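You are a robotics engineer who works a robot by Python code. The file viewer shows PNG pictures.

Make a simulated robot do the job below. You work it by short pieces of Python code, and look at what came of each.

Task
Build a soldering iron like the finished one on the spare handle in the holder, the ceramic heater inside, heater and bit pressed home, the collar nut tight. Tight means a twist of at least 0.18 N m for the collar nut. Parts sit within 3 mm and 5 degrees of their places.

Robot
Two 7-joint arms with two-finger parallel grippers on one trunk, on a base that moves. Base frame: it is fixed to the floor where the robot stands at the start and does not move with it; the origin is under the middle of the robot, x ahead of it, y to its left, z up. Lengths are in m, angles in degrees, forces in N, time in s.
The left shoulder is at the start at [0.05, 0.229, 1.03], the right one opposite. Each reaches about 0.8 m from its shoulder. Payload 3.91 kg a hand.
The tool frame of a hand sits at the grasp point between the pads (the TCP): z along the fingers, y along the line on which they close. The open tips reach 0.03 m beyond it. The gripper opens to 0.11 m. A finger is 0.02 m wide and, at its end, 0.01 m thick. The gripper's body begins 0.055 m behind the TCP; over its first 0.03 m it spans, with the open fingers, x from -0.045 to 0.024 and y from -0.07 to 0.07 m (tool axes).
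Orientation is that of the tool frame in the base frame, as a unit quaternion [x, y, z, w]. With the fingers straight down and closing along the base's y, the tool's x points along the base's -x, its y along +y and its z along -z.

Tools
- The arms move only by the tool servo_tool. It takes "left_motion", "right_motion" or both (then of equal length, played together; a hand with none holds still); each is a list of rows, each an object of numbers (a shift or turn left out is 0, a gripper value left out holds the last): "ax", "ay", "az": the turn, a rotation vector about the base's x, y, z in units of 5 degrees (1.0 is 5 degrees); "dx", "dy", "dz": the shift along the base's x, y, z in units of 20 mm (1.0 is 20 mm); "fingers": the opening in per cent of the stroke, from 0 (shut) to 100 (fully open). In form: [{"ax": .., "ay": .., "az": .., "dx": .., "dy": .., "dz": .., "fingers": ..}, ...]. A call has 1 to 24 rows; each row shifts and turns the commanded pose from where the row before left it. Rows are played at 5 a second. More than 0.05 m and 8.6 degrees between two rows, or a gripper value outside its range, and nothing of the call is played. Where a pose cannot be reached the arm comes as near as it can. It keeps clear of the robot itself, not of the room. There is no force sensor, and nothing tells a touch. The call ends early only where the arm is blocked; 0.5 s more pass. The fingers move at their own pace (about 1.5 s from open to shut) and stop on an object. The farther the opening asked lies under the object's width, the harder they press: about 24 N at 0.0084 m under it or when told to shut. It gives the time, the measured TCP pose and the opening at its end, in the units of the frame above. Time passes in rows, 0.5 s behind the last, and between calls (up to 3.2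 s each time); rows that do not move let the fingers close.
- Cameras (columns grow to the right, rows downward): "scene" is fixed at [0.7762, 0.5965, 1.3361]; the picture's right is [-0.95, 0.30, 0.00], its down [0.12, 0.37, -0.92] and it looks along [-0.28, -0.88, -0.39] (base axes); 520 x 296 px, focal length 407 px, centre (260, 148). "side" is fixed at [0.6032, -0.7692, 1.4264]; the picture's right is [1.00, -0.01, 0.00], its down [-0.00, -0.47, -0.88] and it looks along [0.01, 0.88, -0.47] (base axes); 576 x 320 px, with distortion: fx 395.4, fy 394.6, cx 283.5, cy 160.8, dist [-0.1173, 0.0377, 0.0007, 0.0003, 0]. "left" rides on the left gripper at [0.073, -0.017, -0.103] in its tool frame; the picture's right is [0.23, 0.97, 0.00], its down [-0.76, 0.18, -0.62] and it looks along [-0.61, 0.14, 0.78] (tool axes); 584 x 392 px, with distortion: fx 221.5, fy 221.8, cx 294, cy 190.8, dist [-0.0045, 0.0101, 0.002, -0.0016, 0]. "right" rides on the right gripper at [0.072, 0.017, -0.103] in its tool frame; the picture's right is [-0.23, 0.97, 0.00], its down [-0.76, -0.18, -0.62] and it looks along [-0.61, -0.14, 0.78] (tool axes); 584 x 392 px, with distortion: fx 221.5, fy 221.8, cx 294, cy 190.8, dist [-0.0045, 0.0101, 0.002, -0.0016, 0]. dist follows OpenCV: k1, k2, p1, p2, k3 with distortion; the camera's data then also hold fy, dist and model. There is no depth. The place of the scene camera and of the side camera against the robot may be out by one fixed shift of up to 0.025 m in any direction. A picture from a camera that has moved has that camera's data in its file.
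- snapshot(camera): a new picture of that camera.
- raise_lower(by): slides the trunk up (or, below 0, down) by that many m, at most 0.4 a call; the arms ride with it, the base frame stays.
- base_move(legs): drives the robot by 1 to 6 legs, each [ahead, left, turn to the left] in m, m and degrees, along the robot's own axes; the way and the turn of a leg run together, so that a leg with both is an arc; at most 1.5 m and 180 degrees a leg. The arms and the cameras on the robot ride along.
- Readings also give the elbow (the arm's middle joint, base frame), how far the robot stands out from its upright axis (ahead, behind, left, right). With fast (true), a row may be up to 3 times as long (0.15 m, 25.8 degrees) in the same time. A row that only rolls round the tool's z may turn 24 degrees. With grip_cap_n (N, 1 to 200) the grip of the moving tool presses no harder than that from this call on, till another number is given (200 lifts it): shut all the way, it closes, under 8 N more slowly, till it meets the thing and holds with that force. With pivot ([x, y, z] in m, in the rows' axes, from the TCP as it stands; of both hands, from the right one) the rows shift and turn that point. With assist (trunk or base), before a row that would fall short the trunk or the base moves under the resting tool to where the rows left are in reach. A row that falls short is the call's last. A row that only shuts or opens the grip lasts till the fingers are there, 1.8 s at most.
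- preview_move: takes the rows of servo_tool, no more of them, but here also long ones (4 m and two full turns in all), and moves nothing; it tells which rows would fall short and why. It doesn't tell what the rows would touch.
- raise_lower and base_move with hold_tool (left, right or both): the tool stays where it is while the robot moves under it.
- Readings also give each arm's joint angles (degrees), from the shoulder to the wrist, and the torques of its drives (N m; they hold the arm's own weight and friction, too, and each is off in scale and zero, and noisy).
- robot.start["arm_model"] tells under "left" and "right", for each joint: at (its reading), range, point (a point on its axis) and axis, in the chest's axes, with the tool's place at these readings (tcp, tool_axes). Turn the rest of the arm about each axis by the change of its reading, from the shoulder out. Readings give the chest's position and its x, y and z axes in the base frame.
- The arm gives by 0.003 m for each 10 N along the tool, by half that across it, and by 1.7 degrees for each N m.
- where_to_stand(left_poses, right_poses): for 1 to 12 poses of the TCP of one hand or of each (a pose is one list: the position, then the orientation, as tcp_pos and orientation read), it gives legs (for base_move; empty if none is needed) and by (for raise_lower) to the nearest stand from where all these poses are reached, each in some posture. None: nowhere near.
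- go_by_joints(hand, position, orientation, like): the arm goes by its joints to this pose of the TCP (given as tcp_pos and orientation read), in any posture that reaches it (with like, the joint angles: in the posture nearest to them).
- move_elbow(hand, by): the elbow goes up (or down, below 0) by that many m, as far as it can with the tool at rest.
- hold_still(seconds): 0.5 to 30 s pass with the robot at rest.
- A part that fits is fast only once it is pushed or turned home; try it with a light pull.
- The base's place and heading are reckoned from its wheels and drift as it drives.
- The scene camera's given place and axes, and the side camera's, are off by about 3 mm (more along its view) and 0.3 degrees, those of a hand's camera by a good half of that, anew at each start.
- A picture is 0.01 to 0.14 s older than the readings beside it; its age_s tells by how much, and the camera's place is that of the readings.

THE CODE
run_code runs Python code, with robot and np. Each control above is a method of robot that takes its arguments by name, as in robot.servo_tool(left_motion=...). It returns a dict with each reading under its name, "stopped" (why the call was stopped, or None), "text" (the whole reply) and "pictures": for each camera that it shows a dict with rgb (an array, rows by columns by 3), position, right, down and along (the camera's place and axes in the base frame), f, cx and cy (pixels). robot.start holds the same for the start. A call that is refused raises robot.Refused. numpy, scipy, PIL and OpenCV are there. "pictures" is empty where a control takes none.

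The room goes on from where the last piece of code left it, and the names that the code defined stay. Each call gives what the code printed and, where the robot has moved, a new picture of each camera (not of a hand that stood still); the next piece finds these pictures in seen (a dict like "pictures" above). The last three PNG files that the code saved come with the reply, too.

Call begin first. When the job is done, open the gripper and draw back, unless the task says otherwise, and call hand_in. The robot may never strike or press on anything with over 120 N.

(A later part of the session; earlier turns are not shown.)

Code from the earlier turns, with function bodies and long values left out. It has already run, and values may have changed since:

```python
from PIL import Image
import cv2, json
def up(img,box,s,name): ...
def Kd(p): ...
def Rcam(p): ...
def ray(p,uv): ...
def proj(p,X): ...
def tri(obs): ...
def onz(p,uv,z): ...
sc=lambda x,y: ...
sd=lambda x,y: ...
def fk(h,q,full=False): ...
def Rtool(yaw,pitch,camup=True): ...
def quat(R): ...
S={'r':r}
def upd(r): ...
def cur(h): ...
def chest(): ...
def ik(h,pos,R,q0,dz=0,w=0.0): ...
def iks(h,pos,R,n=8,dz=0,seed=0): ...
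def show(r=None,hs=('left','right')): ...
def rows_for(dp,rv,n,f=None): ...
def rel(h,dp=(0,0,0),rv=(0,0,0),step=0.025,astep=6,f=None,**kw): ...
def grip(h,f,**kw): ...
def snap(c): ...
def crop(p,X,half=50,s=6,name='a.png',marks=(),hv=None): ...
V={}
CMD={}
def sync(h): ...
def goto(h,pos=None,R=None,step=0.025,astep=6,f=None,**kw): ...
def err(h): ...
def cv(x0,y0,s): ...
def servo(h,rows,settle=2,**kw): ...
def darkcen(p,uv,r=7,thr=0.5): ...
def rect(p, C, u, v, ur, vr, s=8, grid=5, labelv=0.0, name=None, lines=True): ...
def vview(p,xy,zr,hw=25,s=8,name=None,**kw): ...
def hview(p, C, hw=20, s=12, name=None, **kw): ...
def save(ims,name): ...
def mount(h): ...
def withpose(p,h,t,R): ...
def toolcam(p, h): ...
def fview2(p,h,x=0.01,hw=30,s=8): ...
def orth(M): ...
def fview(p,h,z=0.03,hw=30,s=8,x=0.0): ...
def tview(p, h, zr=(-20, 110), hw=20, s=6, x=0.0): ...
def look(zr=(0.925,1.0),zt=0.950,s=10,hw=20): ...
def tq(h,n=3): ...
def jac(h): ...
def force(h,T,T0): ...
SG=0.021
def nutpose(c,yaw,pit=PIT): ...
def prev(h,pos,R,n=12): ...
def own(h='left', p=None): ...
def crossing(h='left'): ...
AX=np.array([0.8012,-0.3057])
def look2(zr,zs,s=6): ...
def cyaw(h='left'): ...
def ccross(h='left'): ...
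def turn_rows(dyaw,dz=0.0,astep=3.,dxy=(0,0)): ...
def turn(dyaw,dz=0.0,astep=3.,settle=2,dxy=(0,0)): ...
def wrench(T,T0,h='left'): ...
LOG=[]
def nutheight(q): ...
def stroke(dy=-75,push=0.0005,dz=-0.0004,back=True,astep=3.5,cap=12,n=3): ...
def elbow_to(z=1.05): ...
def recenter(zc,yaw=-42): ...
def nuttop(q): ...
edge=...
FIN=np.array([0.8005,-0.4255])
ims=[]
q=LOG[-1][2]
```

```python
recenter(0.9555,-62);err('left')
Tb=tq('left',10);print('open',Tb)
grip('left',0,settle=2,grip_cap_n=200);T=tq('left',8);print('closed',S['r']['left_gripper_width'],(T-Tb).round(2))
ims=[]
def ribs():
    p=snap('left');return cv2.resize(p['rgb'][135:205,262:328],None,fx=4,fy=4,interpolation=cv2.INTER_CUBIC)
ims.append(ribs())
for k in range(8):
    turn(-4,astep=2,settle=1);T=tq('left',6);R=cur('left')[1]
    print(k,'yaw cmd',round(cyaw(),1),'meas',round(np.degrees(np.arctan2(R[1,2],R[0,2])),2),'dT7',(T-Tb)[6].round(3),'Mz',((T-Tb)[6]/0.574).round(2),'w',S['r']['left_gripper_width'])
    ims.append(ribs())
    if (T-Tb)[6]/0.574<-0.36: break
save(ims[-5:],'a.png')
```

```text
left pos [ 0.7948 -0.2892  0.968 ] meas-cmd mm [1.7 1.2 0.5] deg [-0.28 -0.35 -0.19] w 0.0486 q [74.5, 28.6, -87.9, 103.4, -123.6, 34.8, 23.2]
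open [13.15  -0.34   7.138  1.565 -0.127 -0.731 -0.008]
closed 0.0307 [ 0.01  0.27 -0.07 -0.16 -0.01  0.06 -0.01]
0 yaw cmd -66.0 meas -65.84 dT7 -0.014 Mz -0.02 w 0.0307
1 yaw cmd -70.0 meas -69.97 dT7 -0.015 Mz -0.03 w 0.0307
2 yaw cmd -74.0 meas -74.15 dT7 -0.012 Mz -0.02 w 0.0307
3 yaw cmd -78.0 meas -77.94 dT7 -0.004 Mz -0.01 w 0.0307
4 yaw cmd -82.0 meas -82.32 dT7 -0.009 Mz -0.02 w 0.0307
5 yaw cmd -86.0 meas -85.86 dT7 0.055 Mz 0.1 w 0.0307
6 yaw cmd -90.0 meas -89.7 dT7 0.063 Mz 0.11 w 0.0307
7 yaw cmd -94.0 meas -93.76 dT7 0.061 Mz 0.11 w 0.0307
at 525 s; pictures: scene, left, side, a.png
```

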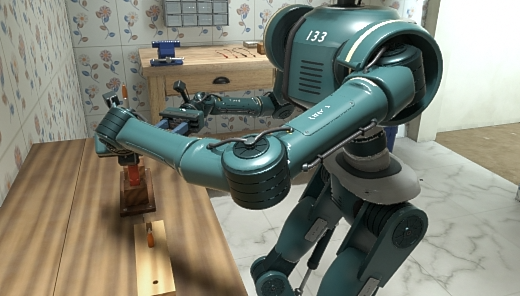

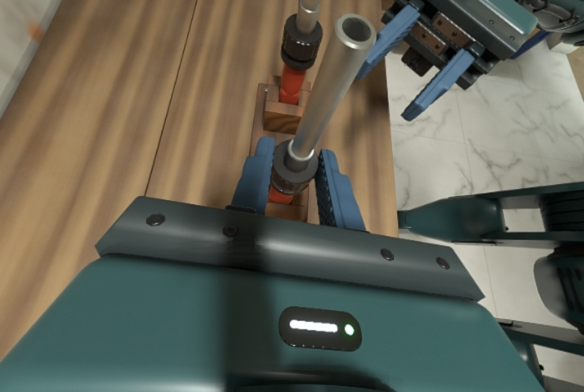

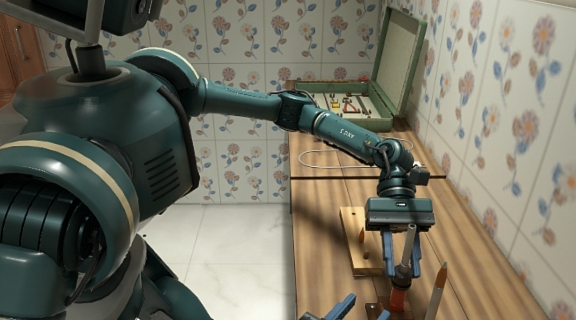

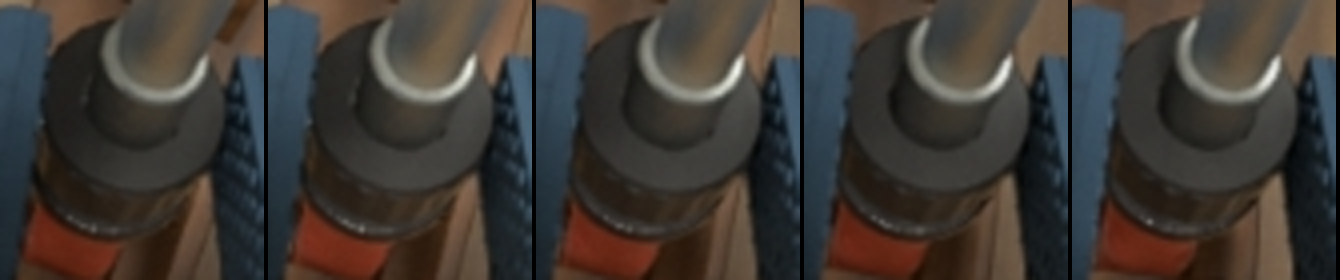

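```python
def steps(Tb,dstep=-6,ymin=-116,lim=-0.38,n=5):
    ims=[ribs()]
    while cyaw()+dstep>=ymin:
        turn(dstep,astep=3,settle=1);T=tq('left',n);R=cur('left')[1];m=(T-Tb)[6]/0.574
        print('yaw cmd',round(cyaw(),1),'meas',round(np.degrees(np.arctan2(R[1,2],R[0,2])),2),'Mz7',m.round(2),'w',S['r']['left_gripper_width'],'T',T.round(2))
        ims.append(ribs())
        if m<lim: break
    save(ims[-5:],'a.png');return m
m=steps(Tb)
if m>-0.2:
    grip('left',44,settle=1);turn(-50-cyaw(),astep=6,settle=1);elbow_to();recenter(0.955,-50)
    Tb=tq('left',8);grip('left',0,settle=2);print('regrip',(tq('left',5)-Tb).round(2))
    m=steps(Tb)
```

```text
yaw cmd -100.0 meas -99.84 Mz7 -0.02 w 0.0307 T [14.91 -0.18  6.72  1.79  0.64 -0.5  -0.02]
yaw cmd -106.0 meas -105.5 Mz7 0.17 w 0.0307 T [14.74  0.01  5.94  2.22  0.82  0.03  0.09]
yaw cmd -112.0 meas -111.65 Mz7 0.14 w 0.0307 T [15.33 -0.4   5.78  2.07  0.83 -0.02  0.07]
regrip [ 0.03  0.08 -0.07 -0.12 -0.    0.02  0.02]
yaw cmd -56.0 meas -55.43 Mz7 0.02 w 0.0306 T [11.57  0.32  5.87  1.61 -0.17 -0.32 -0.02]
yaw cmd -62.0 meas -61.57 Mz7 0.03 w 0.0306 T [11.62  0.37  5.65  1.43 -0.03 -0.28 -0.01]
yaw cmd -68.0 meas -67.61 Mz7 0.02 w 0.0306 T [13.52 -0.22  7.18  1.4  -0.08 -0.72 -0.01]
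yaw cmd -74.0 meas -73.4 Mz7 -0.05 w 0.0306 T [12.54  0.57  6.01  0.99 -0.02 -0.27 -0.06]
yaw cmd -80.0 meas -79.7 Mz7 0.03 w 0.0306 T [14.28 -0.27  7.1   1.51  0.16 -0.72 -0.01]
yaw cmd -86.0 meas -85.22 Mz7 0.1 w 0.0306 T [13.96  0.17  6.77  1.98  0.46 -0.48  0.03]
yaw cmd -92.0 meas -90.99 Mz7 0.04 w 0.0306 T [14.43 -0.35  6.62  1.82  0.47 -0.48 -0.  ]
yaw cmd -98.0 meas -97.31 Mz7 0.01 w 0.0306 T [14.79 -0.24  6.75  2.08  0.57 -0.56 -0.02]
yaw cmd -104.0 meas -103.22 Mz7 0.08 w 0.0306 T [13.66  0.09  5.26  1.93  0.44 -0.03  0.02]
yaw cmd -110.0 meas -109.1 Mz7 -0.05 w 0.0306 T [14.4   0.05  5.27  1.75  0.35 -0.26 -0.06]
at 565 s; pictures: scene, left, side, a.png
```

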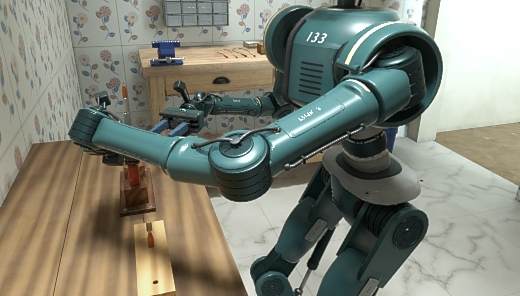

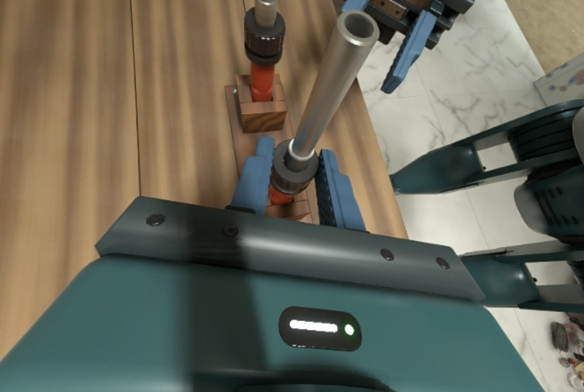

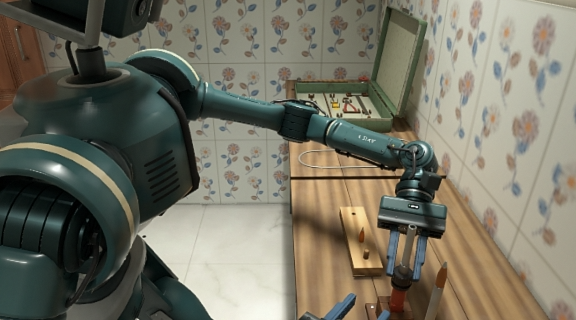

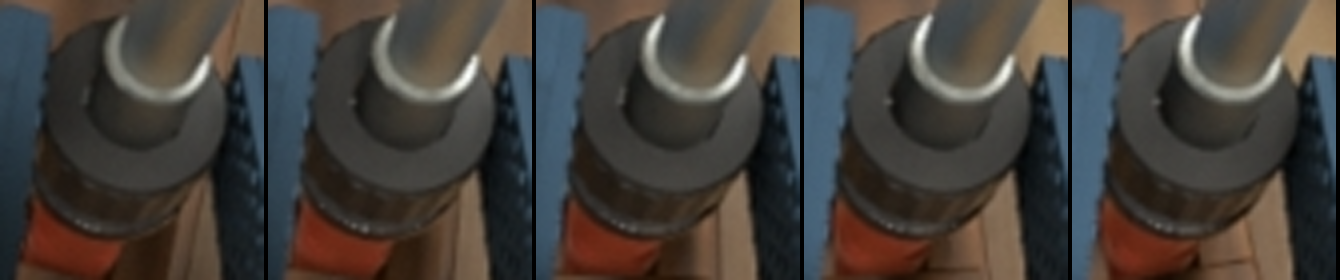

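```python
grip('left',44,settle=2);q=snap('right');print(nuttop(q))
save([vview(LOG[-1][2],AX,(0.87,0.99),s=7,hw=24),vview(q,AX,(0.87,0.99),s=7,hw=24),vview(q,FIN,(0.87,0.99),s=7,hw=24)],'a.png')
turn(-50-cyaw(),astep=6,settle=1);elbow_to();recenter(0.9545,-50)
Tb=tq('left',8);grip('left',0,settle=2);print('regrip',(tq('left',5)-Tb).round(2))
def steps(Tb,dstep=-6,ymin=-116,lim=-0.38,n=5,name='b.png'):
    ims=[ribs()]
    while cyaw()+dstep>=ymin:
        turn(dstep,astep=3,settle=1);T=tq('left',n);R=cur('left')[1];m=(T-Tb)[6]/0.574
        print('yaw cmd',round(cyaw(),1),'meas',round(np.degrees(np.arctan2(R[1,2],R[0,2])),2),'Mz7',m.round(2),'w',S['r']['left_gripper_width'],'T',T.round(2))
        ims.append(ribs())
        if m<lim: break
    save(ims[-5:],name);return m
m=steps(Tb)
```

```text
24.25
regrip [-0.33 -0.15 -0.28  0.1   0.05  0.02  0.01]
yaw cmd -56.0 meas -55.6 Mz7 0.14 w 0.0307 T [12.23 -1.91  6.51  3.    0.15 -0.89  0.06]
yaw cmd -62.0 meas -61.6 Mz7 0.24 w 0.0307 T [12.19 -2.    6.46  3.22  0.48 -1.02  0.11]
yaw cmd -68.0 meas -67.91 Mz7 -0.1 w 0.0307 T [14.88 -1.97  8.68  2.07  0.07 -1.52 -0.08]
yaw cmd -74.0 meas -73.77 Mz7 -0.18 w 0.0307 T [14.74 -1.89  8.23  1.98  0.21 -1.27 -0.13]
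yaw cmd -80.0 meas -79.74 Mz7 -0.16 w 0.0307 T [14.36 -1.74  7.69  1.98  0.34 -0.94 -0.11]
yaw cmd -86.0 meas -85.75 Mz7 -0.28 w 0.0306 T [15.77 -2.22  8.54  2.68  0.76 -1.01 -0.18]
yaw cmd -92.0 meas -91.43 Mz7 -0.17 w 0.0304 T [14.5  -1.95  7.06  2.53  0.79 -0.42 -0.12]
yaw cmd -98.0 meas -97.92 Mz7 -0.21 w 0.0304 T [14.79 -2.46  6.71  2.74  0.98 -0.19 -0.14]
yaw cmd -104.0 meas -103.55 Mz7 -0.22 w 0.0304 T [15.95 -3.05  7.17  3.1   1.34 -0.15 -0.15]
yaw cmd -110.0 meas -109.89 Mz7 -0.22 w 0.0304 T [17.28 -1.92  7.48  2.32  1.35 -0.25 -0.15]
yaw cmd -116.0 meas -115.64 Mz7 -0.22 w 0.0304 T [17.69 -2.17  7.04  2.47  1.48 -0.07 -0.15]
at 600 s; pictures: scene, left, side, a.png, b.png
```

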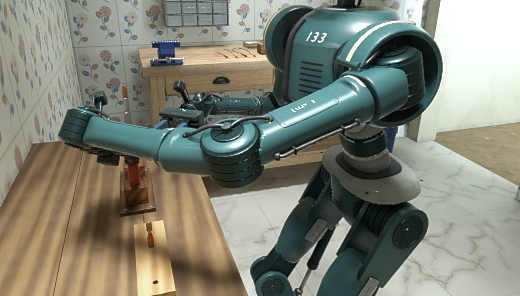

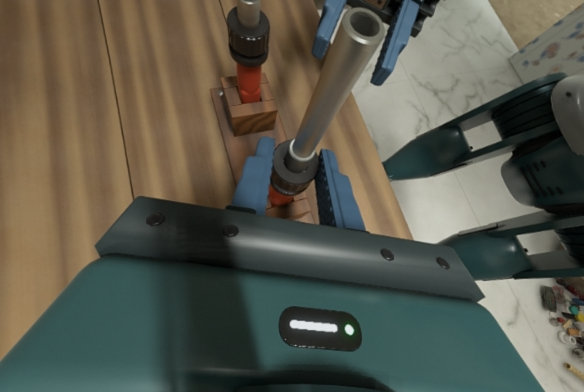

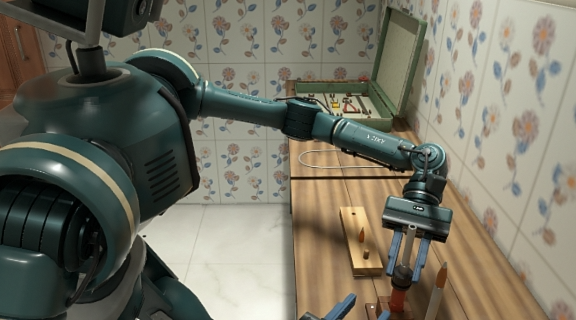

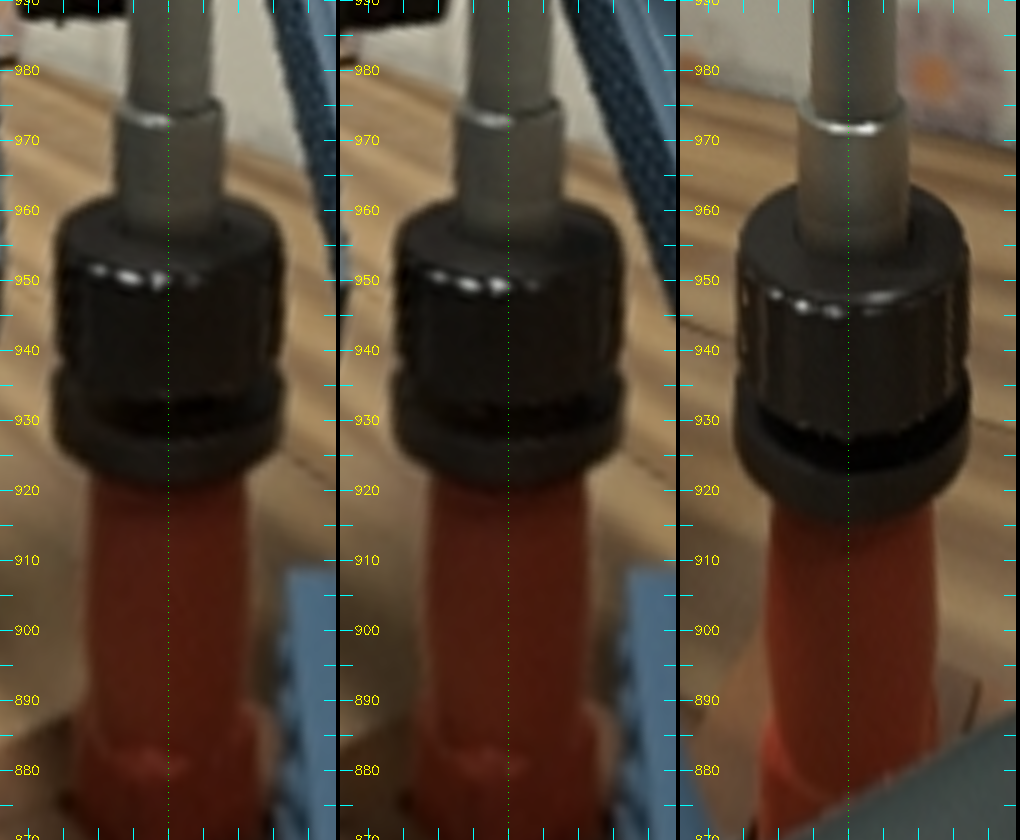

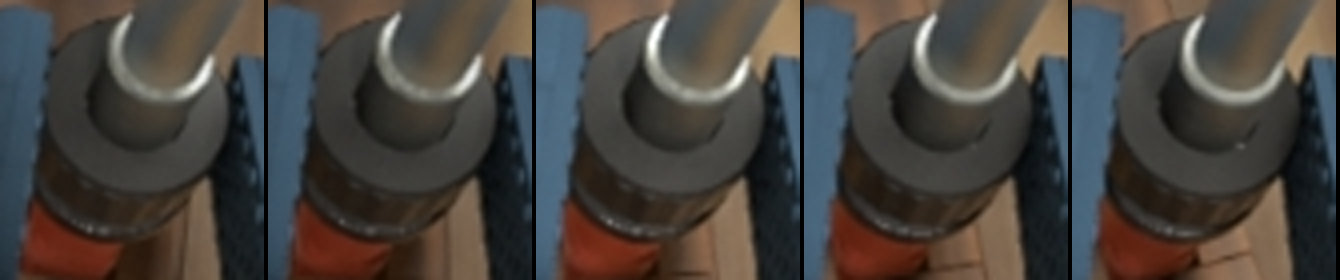

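```python
def tqs(n):
    T=[]
    for i in range(n):
        servo('left',[dict(dx=0.)],settle=0);T.append(S['r']['left_joint torques'])
    return np.array(T)
def bigribs(p=None):
    p=p or snap('left');im=cv2.resize(p['rgb'][135:205,262:328],None,fx=7,fy=7,interpolation=cv2.INTER_CUBIC)
    return (255*np.clip(im/140.,0,1)**0.8).astype(np.uint8)
A=tqs(20);err('left');i1=bigribs();q1=snap('right')
grip('left',44,settle=3);B=tqs(20);err('left');i2=bigribs();q2=snap('right')
print(A.mean(0),A.std(0),B.mean(0),B.std(0),sep='\n');print('W',wrench(A.mean(0),B.mean(0)).round(2),nuttop(q2))
save([i1,i2],'a.png');save([vview(q1,AX,(0.87,0.99),s=7,hw=24),vview(q2,AX,(0.87,0.99),s=7,hw=24)],'b.png')
```

```text
left pos [ 0.8085 -0.2907  0.9664] meas-cmd mm [-0.2 -0.6 -0.1] deg [-0.05  0.22  0.56] w 0.0304 q [73.3, 11.7, -76.0, 58.1, -55.9, 74.6, -78.6]
left pos [ 0.8086 -0.2908  0.9663] meas-cmd mm [-0.1 -0.7 -0.2] deg [0.07 0.11 0.05] w 0.0483 q [73.4, 11.3, -76.0, 57.3, -55.7, 75.3, -79.2]
[17.0145 -1.6775  6.699   2.5565  1.353  -0.0665 -0.0555]
[0.2121 0.1721 0.1761 0.0985 0.0509 0.0213 0.016 ]
[15.9995 -0.8105  5.798   1.8735  0.8375 -0.177  -0.013 ]
[0.1323 0.1746 0.085  0.0714 0.0141 0.0105 0.0149]
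W [-0.27 -0.75  2.62  0.07  0.07 -0.21] 24.61
at 614 s; pictures: scene, left, side, a.png, b.png
```

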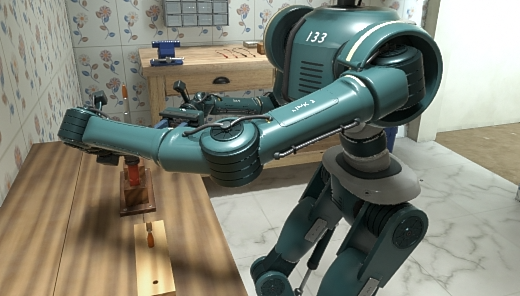

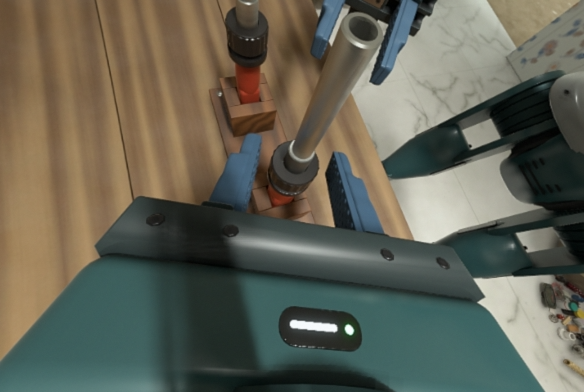

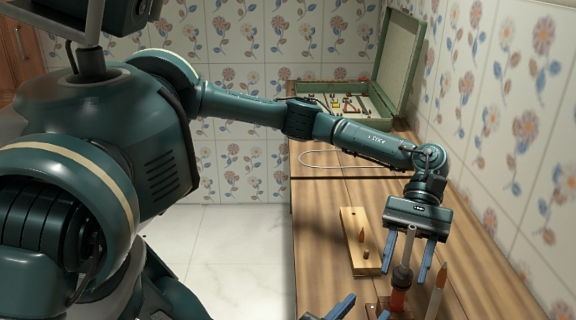

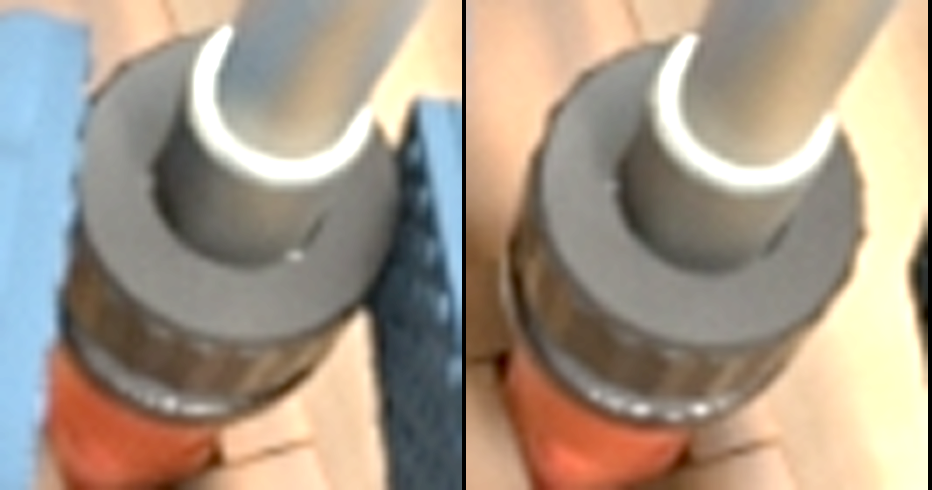

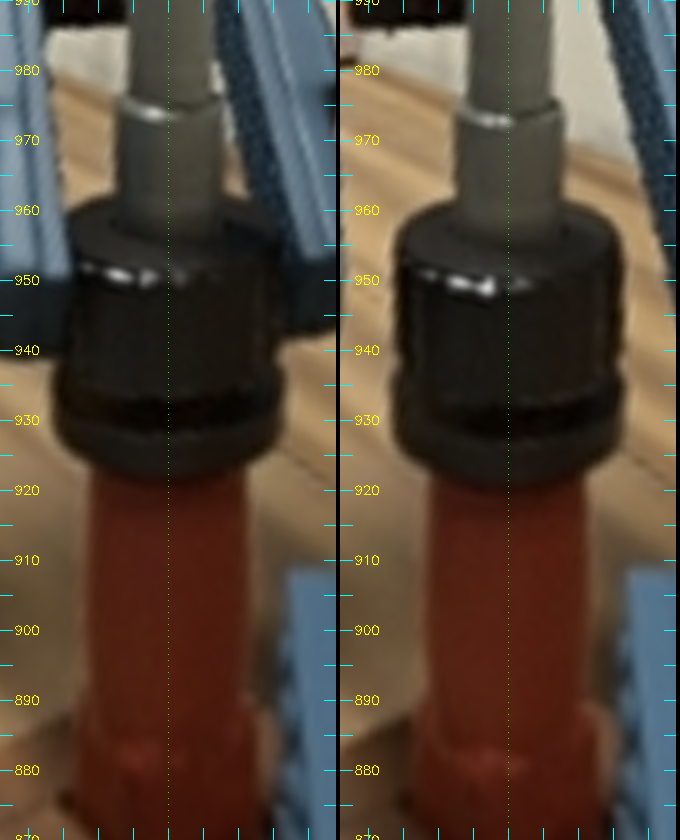

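```python
def myaw():
    R=cur('left')[1];return np.degrees(np.arctan2(R[1,2],R[0,2]))
def bite(dy=-10,n=8):
    grip('left',0,settle=2);rel('left',[0,0,-0.0007],settle=0);i0=bigribs()
    turn(dy,astep=2,settle=1);A=tqs(n);y1=myaw();w=S['r']['left_gripper_width'];i1=bigribs()
    grip('left',40,settle=2);B=tqs(n);y2=myaw();rel('left',[0,0,0.0007],settle=0)
    print('yaw',round(cyaw(),1),'w',w,'W',wrench(A.mean(0),B.mean(0)).round(2),'Mz7',((A-B.mean(0))[:,6]/0.574).round(2),'lag',round(y1-y2,2))
    return i0,i1
turn(-62-cyaw(),astep=6,settle=1);elbow_to(1.08);recenter(0.954,-62);err('left')
p=own();c=crossing();h=hview(p,[c[0],c[1],0.955],hw=22,s=8)
i0,i1=bite(-10);save([h,i0,i1],'a.png')
i0,i1=bite(-10);save([i0,i1],'b.png')
```

```text
left pos [ 0.7919 -0.2909  0.9673] meas-cmd mm [-1.2 -0.5  1.3] deg [-0.09  0.07 -0.38] w 0.0483 q [73.0, 28.3, -86.0, 103.3, -122.8, 36.2, 21.4]
yaw -72.0 w 0.0309 W [ 0.63  2.06 -0.9  -0.13  0.18 -0.58] Mz7 [-0.37 -0.34 -0.27 -0.3  -0.29 -0.29 -0.22 -0.2 ] lag 0.44
yaw -82.0 w 0.0315 W [-0.45 -2.1  -3.16 -0.11  0.21 -0.58] Mz7 [-0.33 -0.37 -0.33 -0.24 -0.19 -0.19 -0.21 -0.17] lag 0.0
at 637 s; pictures: scene, left, side, a.png, b.png
```

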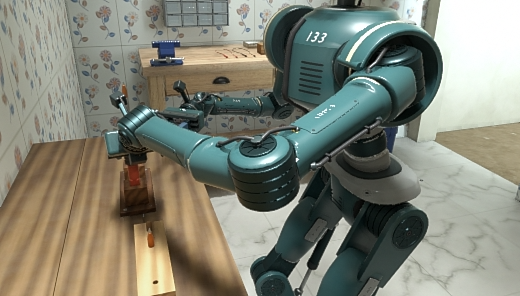

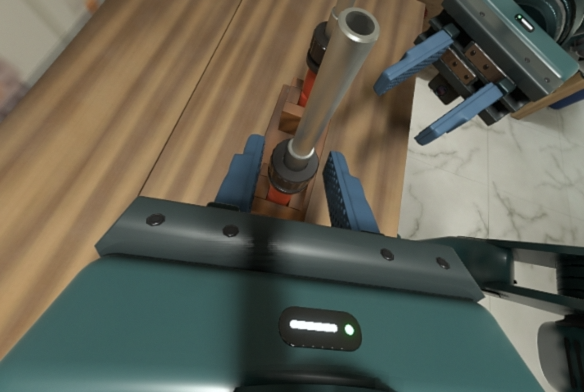

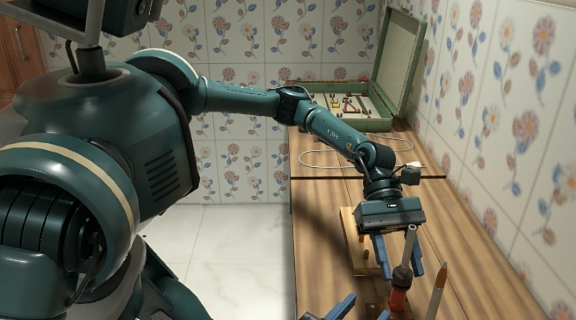

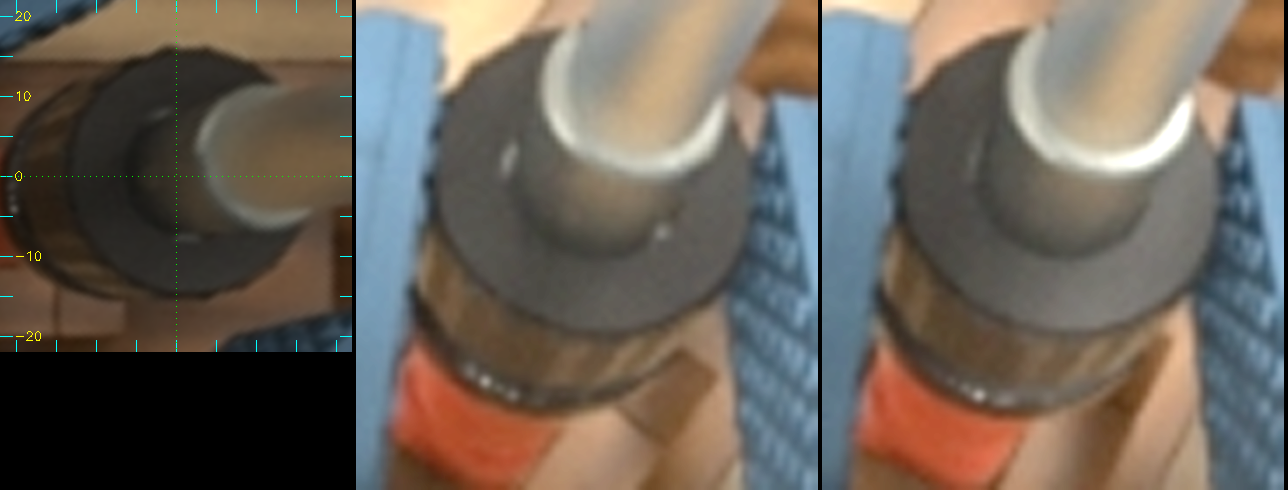

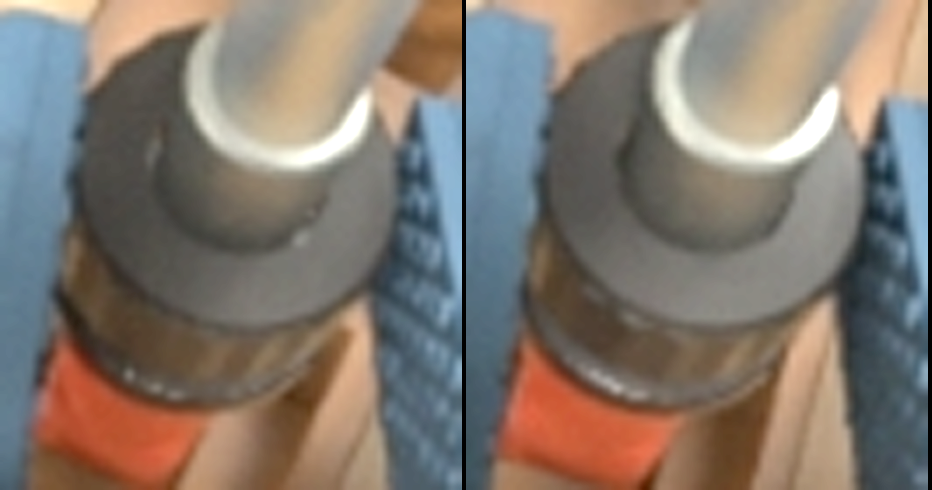

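```python
def unwrap(p):
    t,R=CMD['left'];pp=withpose(p,'left',t,R);c=t+R[:,2]*SG;y=np.radians(cyaw())+np.pi
    th=y+np.radians(np.arange(-70,70,0.25));zz=np.arange(0.003,-0.02,-0.0002)
    X=np.stack(np.broadcast_arrays(c[0]+0.0158*np.cos(th)[None],c[1]+0.0158*np.sin(th)[None],c[2]+zz[:,None]),-1)
    uv=proj(pp,X.reshape(-1,3)).reshape(len(zz),len(th),2).astype(np.float32)
    return cv2.remap(p['rgb'],uv[...,0],uv[...,1],cv2.INTER_CUBIC)
B0=tqs(8).mean(0)
grip('left',0,settle=2);rel('left',[0,0,-0.0007],settle=0)
U=[];U.append(np.mean([unwrap(snap('left')) for _ in range(4)],0))
for k in range(6):
    turn(-3,astep=1.5,settle=0);A=tqs(2);print(round(cyaw(),1),round(myaw(),2),S['r']['left_gripper_width'],((A-B0)[:,6]/0.574).round(2))
    U.append(np.mean([unwrap(snap('left')) for _ in range(4)],0))
    if ((A-B0)[:,6]/0.574).mean()<-0.5: break
A=tqs(4);grip('left',40,settle=2);B=tqs(8);rel('left',[0,0,0.0007],settle=0)
print('W',wrench(A.mean(0),B.mean(0)).round(2))
im=np.vstack(U);Image.fromarray((255*np.clip(im/130,0,1)).astype(np.uint8)).save('a.png')
q=snap('right');print(nuttop(q))
```

```text
-85.0 -84.59 0.0312 [-0.34 -0.29]
-88.0 -87.18 0.0311 [-0.44 -0.41]
-91.0 -90.5 0.0311 [-0.39 -0.39]
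-94.0 -93.76 0.031 [-0.41 -0.34]
-97.0 -96.54 0.0311 [-0.36 -0.34]
-100.0 -99.59 0.0309 [-0.27 -0.27]
W [-0.78 -3.66 -0.28  0.1   0.17 -0.48]
23.67
at 654 s; pictures: scene, left, side, a.png
```

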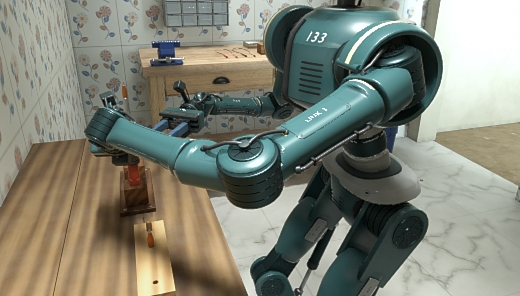

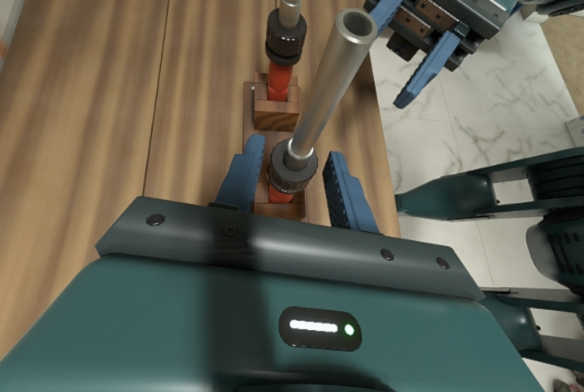

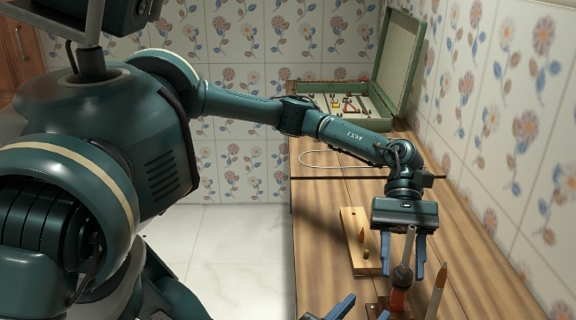

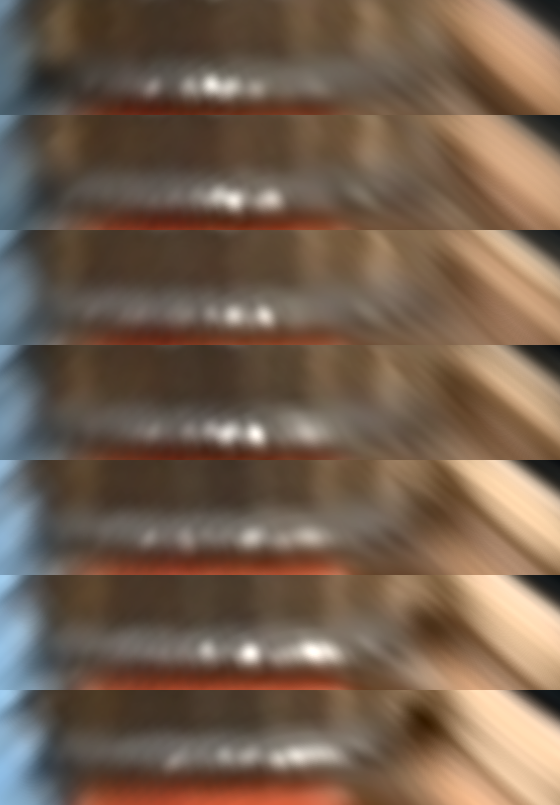

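```python
z=CMD['left'][1][:,2];hdir=np.array([z[0],z[1],0]);hdir/=np.linalg.norm(hdir)
rel('left',-hdir*0.05+[0,0,0.02],step=0.01)
goto('left',[0.79,-0.15,1.08],Rtool(-80,50));err('left')
qa=snap('right');V['nut_done']=qa
goto('right',[0.712,-0.52,0.96],Rtool(52,5),step=0.015) if False else None
# keep clear of the finished iron: go back, sideways, then in again
goto('right',[0.68,-0.42,0.96],Rtool(52,5));goto('right',[0.68,-0.53,0.96],Rtool(52,5));goto('right',[0.712,-0.52,0.96],Rtool(52,5));err('right')
qb=snap('right')
save([vview(qa,AX,(0.91,0.99),s=9,hw=24),vview(qb,FIN,(0.91,0.99),s=9,hw=24)],'a.png')
```

```text
left pos [ 0.7899 -0.1491  1.0808] meas-cmd mm [-0.1  0.9  0.8] deg [-0.09  0.03 -0.17] w 0.0437 q [86.8, 44.3, -77.4, 100.9, -73.5, 64.0, -26.2]
right pos [ 0.7143 -0.5209  0.9607] meas-cmd mm [ 2.3 -0.9  0.7] deg [ 0.13  0.11 -0.04] w 0.0443 q [-17.6, 40.1, 16.3, 109.3, -59.1, 52.9, -76.7]
at 661 s; pictures: scene, right, left, side, a.png
```

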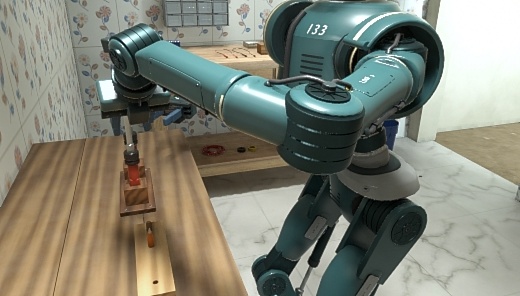

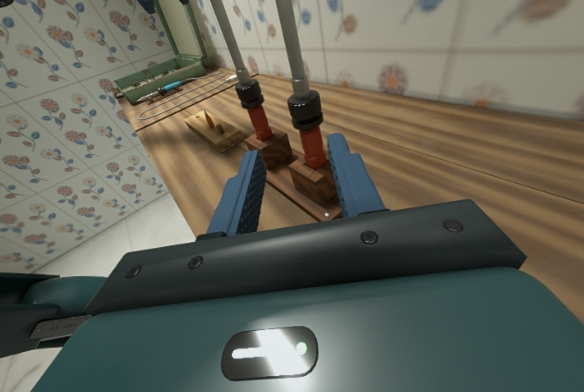

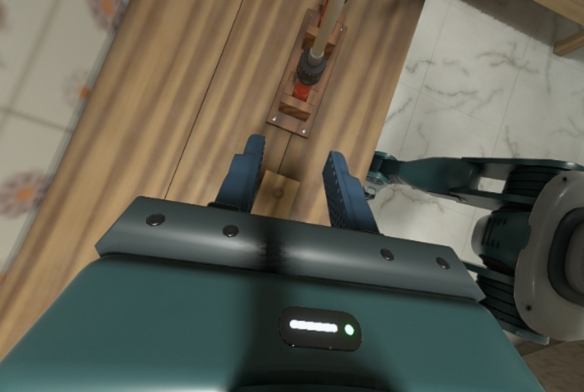

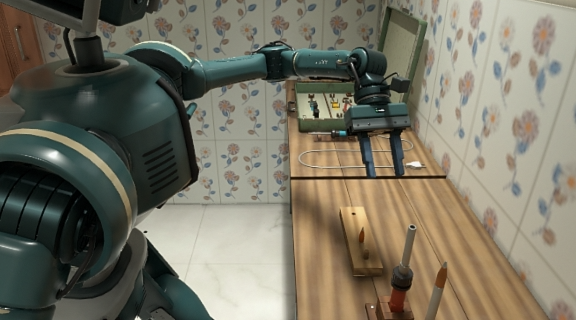

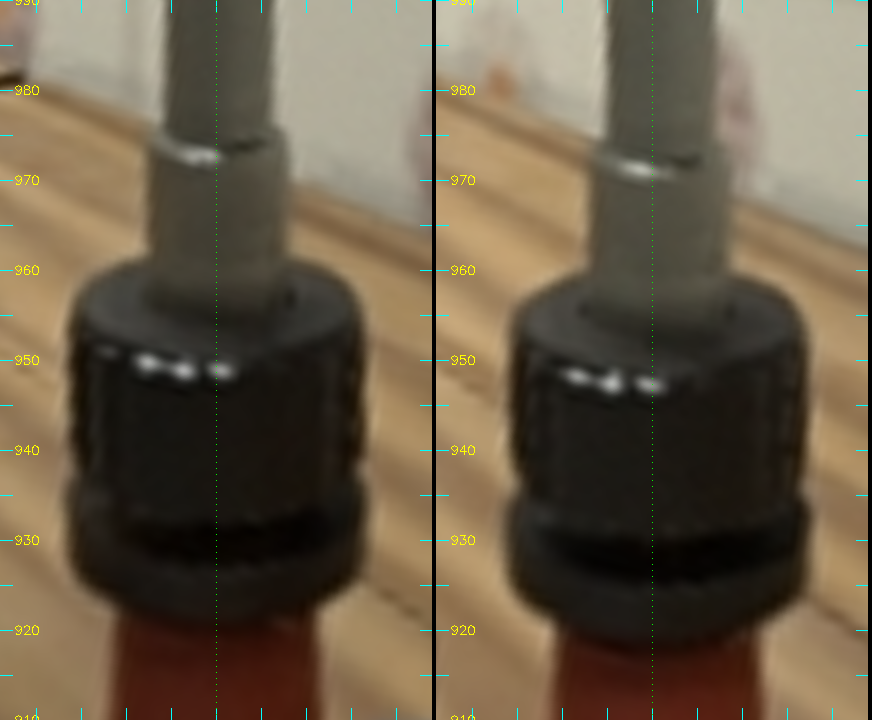

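```python
goto('right',[0.68,-0.53,0.96],Rtool(52,5));goto('right',[0.675,-0.42,0.97],Rtool(50,5));goto('right',[0.70,-0.385,1.03],Rtool(45,3));err('right')
goto('left',[0.78,-0.06,1.08],Rtool(-70,90),astep=5);err('left')
r=upd(robot.move_elbow(hand='left',by=0.08));sync('left')
goto('left',[0.781,-0.0905,1.03],Rtool(0,90),f=28);err('left');print(S['r']['left_elbow'])
goto('left',[0.781,-0.0905,0.925],Rtool(0,90),step=0.015,settle=3);err('left')
p=snap('left');z=cur('left')[0][2]
save([fview(p,'left',z=z-0.886,hw=20,s=12),fview(p,'left',z=z-0.847,hw=20,s=12)],'a.png')
```

```text
right pos [ 0.7012 -0.3854  1.03  ] meas-cmd mm [ 1.2 -0.4  0. ] deg [-0.18 -0.18 -0.17] w 0.0443 q [-13.1, 41.9, -2.3, 136.0, -107.0, 26.4, -28.3]
left pos [ 0.7802 -0.0598  1.0805] meas-cmd mm [0.2 0.2 0.5] deg [ 0.07  0.09 -0.37] w 0.0437 q [102.5, 38.5, -90.6, 95.0, -79.6, 96.3, -13.0]
left pos [ 0.7812 -0.0888  1.03  ] meas-cmd mm [0.2 1.7 0. ] deg [-0.11  0.23  0.46] w 0.0309 q [120.9, 27.7, -125.5, 95.4, -63.0, 69.9, 54.7]
[0.6005, 0.1333, 1.3166]
left pos [ 0.7814 -0.09    0.9248] meas-cmd mm [ 0.4  0.5 -0.2] deg [0.   0.23 0.23] w 0.0309 q [107.8, 26.5, -127.0, 94.5, -74.1, 61.1, 59.1]
at 674 s; pictures: scene, right, left, side, a.png
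```

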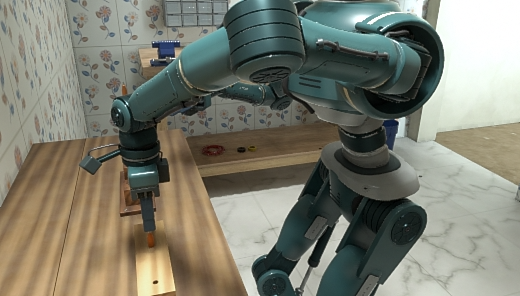

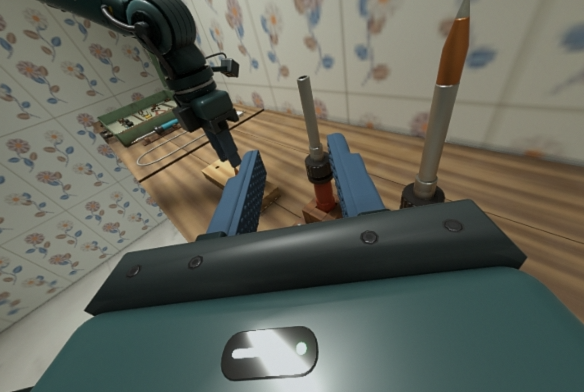

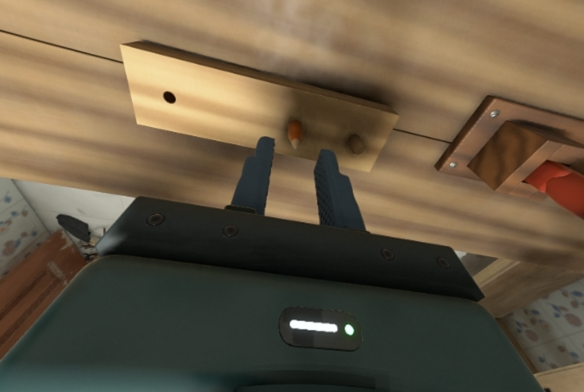

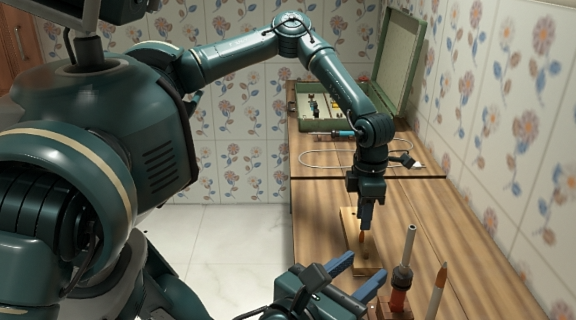

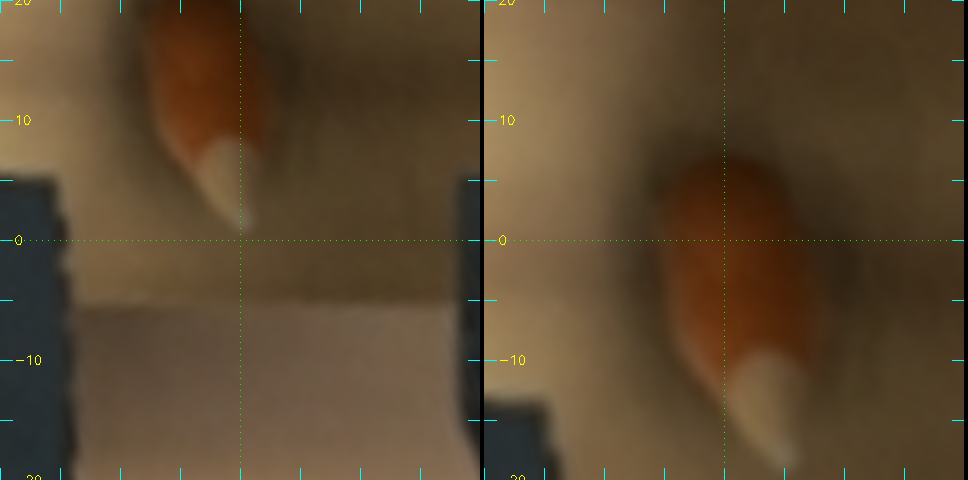

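```python
goto('left',[0.782,-0.0907,0.881],Rtool(0,90),step=0.008,settle=3);err('left')
p=snap('left');z=cur('left')[0][2];pre=p
i0=fview(p,'left',z=z-0.847,hw=20,s=10)
T0=tq('left',2)
grip('left',0,grip_cap_n=10,settle=4);grip('left',0,grip_cap_n=200,settle=2);err('left')
rel('left',[0,0,0.008],step=0.002);print(force('left',tq('left',2),T0))
rel('left',[0,0,0.04],step=0.006);err('left')
p=snap('left')
save([i0,tview(pre,'left',(-20,70)),tview(p,'left',(-20,70))],'a.png')
```

```text
left pos [ 0.7818 -0.0903  0.8817] meas-cmd mm [-0.2  0.4  0.7] deg [0.   0.23 0.23] w 0.0309 q [100.8, 26.2, -125.6, 92.0, -79.8, 59.4, 60.3]
left pos [ 0.7818 -0.0902  0.8819] meas-cmd mm [-0.2  0.5  0.9] deg [0.   0.23 0.23] w 0.0107 q [100.8, 26.2, -125.6, 92.0, -79.8, 59.4, 60.3]
[ 0.1724 -0.3102 -0.1157]
left pos [ 0.7821 -0.0889  0.9294] meas-cmd mm [0.1 1.8 0.4] deg [0.   0.23 0.23] w 0.0107 q [105.8, 28.2, -123.0, 94.4, -76.6, 64.3, 59.5]
at 683 s; pictures: scene, left, side, a.png
```

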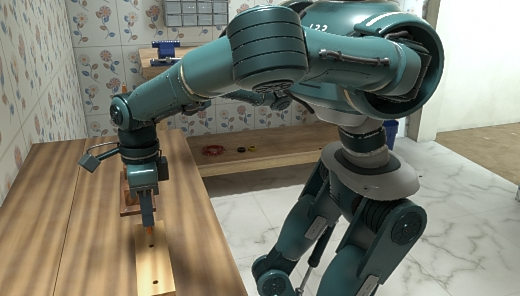

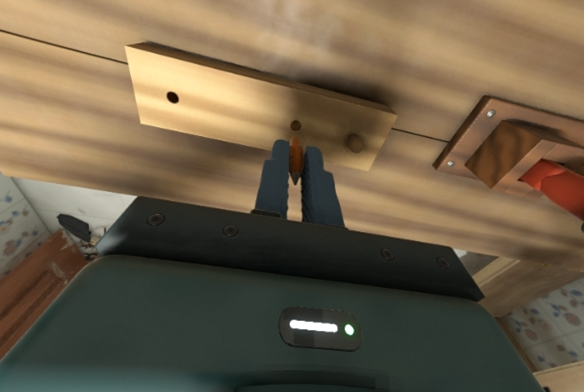

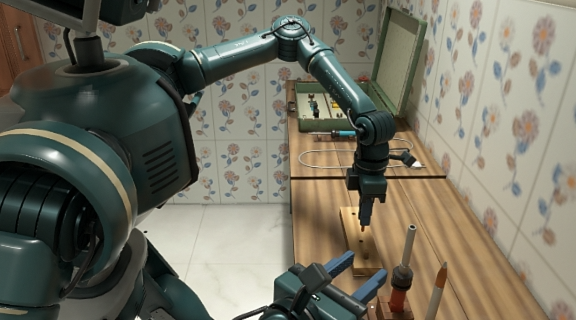

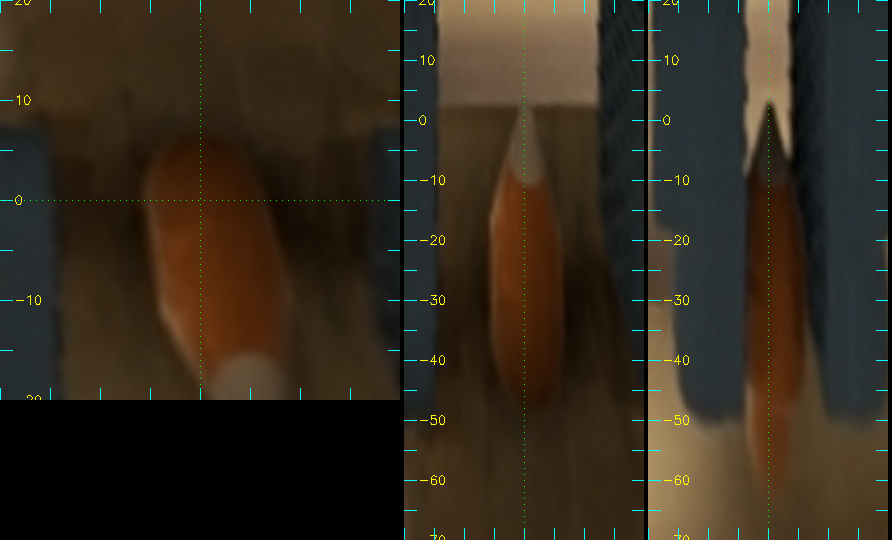

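```python
goto('left',[0.782,-0.0907,1.14],Rtool(0,90))
goto('left',[0.8014,-0.3058,1.14],Rtool(0,90),settle=3);err('left')
goto('right',[0.70,-0.385,1.045],Rtool(45,3),f=70);err('right')
def look3(zr=(1.025,1.115),zt=1.050,s=10,hw=20):
    p=snap('left');q=snap('right');z=cur('left')[0][2]
    save([vview(q,AX,zr,s=s,hw=hw),fview(p,'left',z=z-zt,hw=20,s=12)],'a.png');return p,q
p,q=look3()
```

```text
left pos [ 0.8011 -0.3034  1.1379] meas-cmd mm [-0.3  2.4 -2.1] deg [0.   0.23 0.23] w 0.0107 q [117.0, -8.0, -106.8, 53.1, -56.4, 90.9, 57.8]
right pos [ 0.7008 -0.3859  1.0453] meas-cmd mm [ 0.8 -0.9  0.3] deg [-0.25 -0.21 -0.09] w 0.0771 q [-11.8, 41.9, -1.0, 137.6, -109.2, 28.6, -23.9]
at 689 s; pictures: scene, right, left, side, a.png
```

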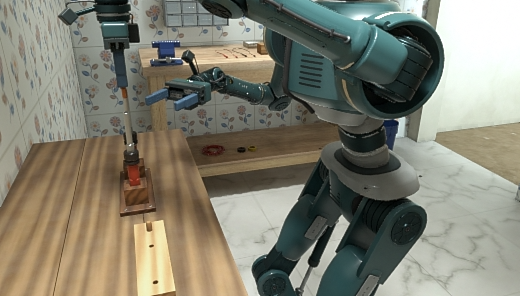

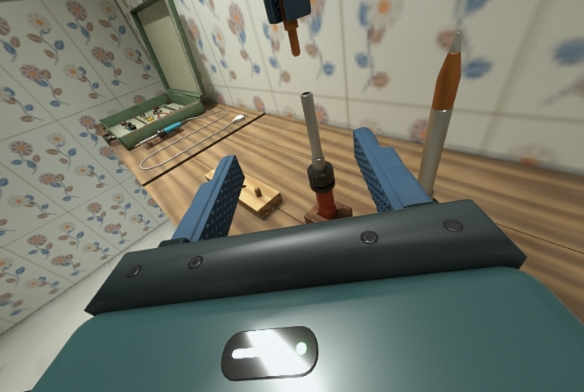

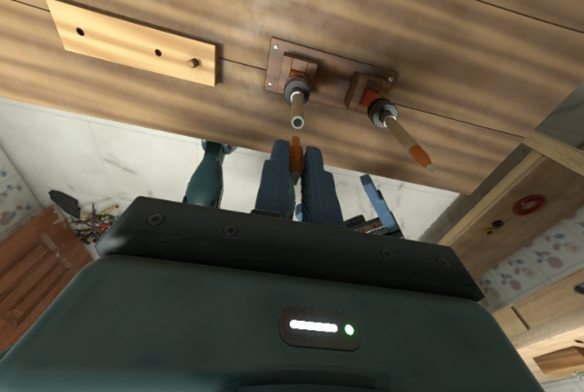

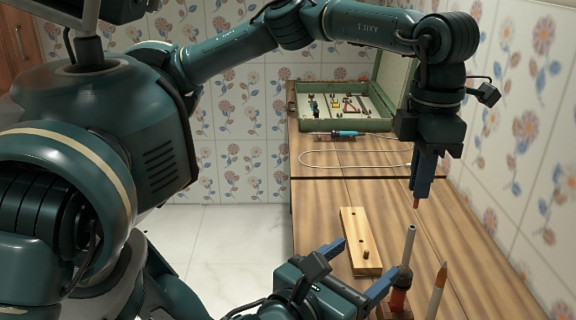

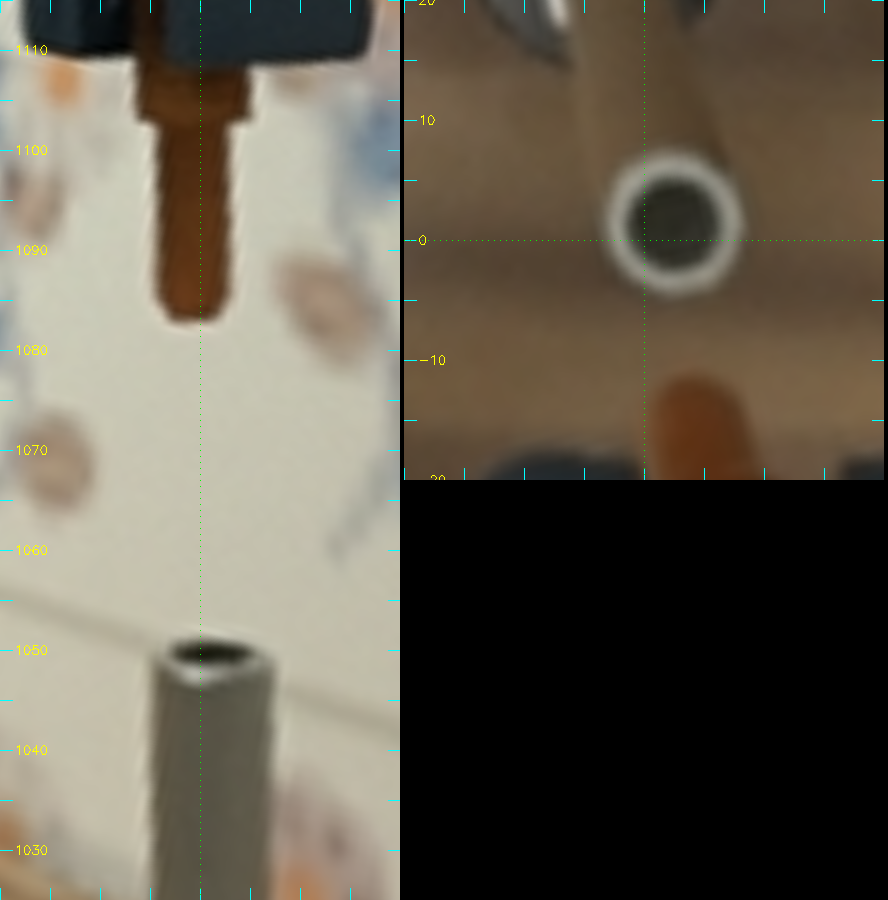

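```python
rel('left',[0.0008,-0.002,-0.031],step=0.005,settle=3);err('left')
p,q=look3((1.025,1.095))
save([fview(p,'left',z=0.053,hw=15,s=14),fview(p,'left',z=cur('left')[0][2]-1.05,hw=15,s=14)],'b.png')
```

```text
left pos [ 0.8017 -0.3067  1.1097] meas-cmd mm [-0.5  1.1  0.7] deg [0.   0.23 0.23] w 0.0107 q [114.5, -7.9, -108.1, 55.2, -57.9, 87.7, 58.9]
at 691 s; pictures: scene, left, side, a.png, b.png
```

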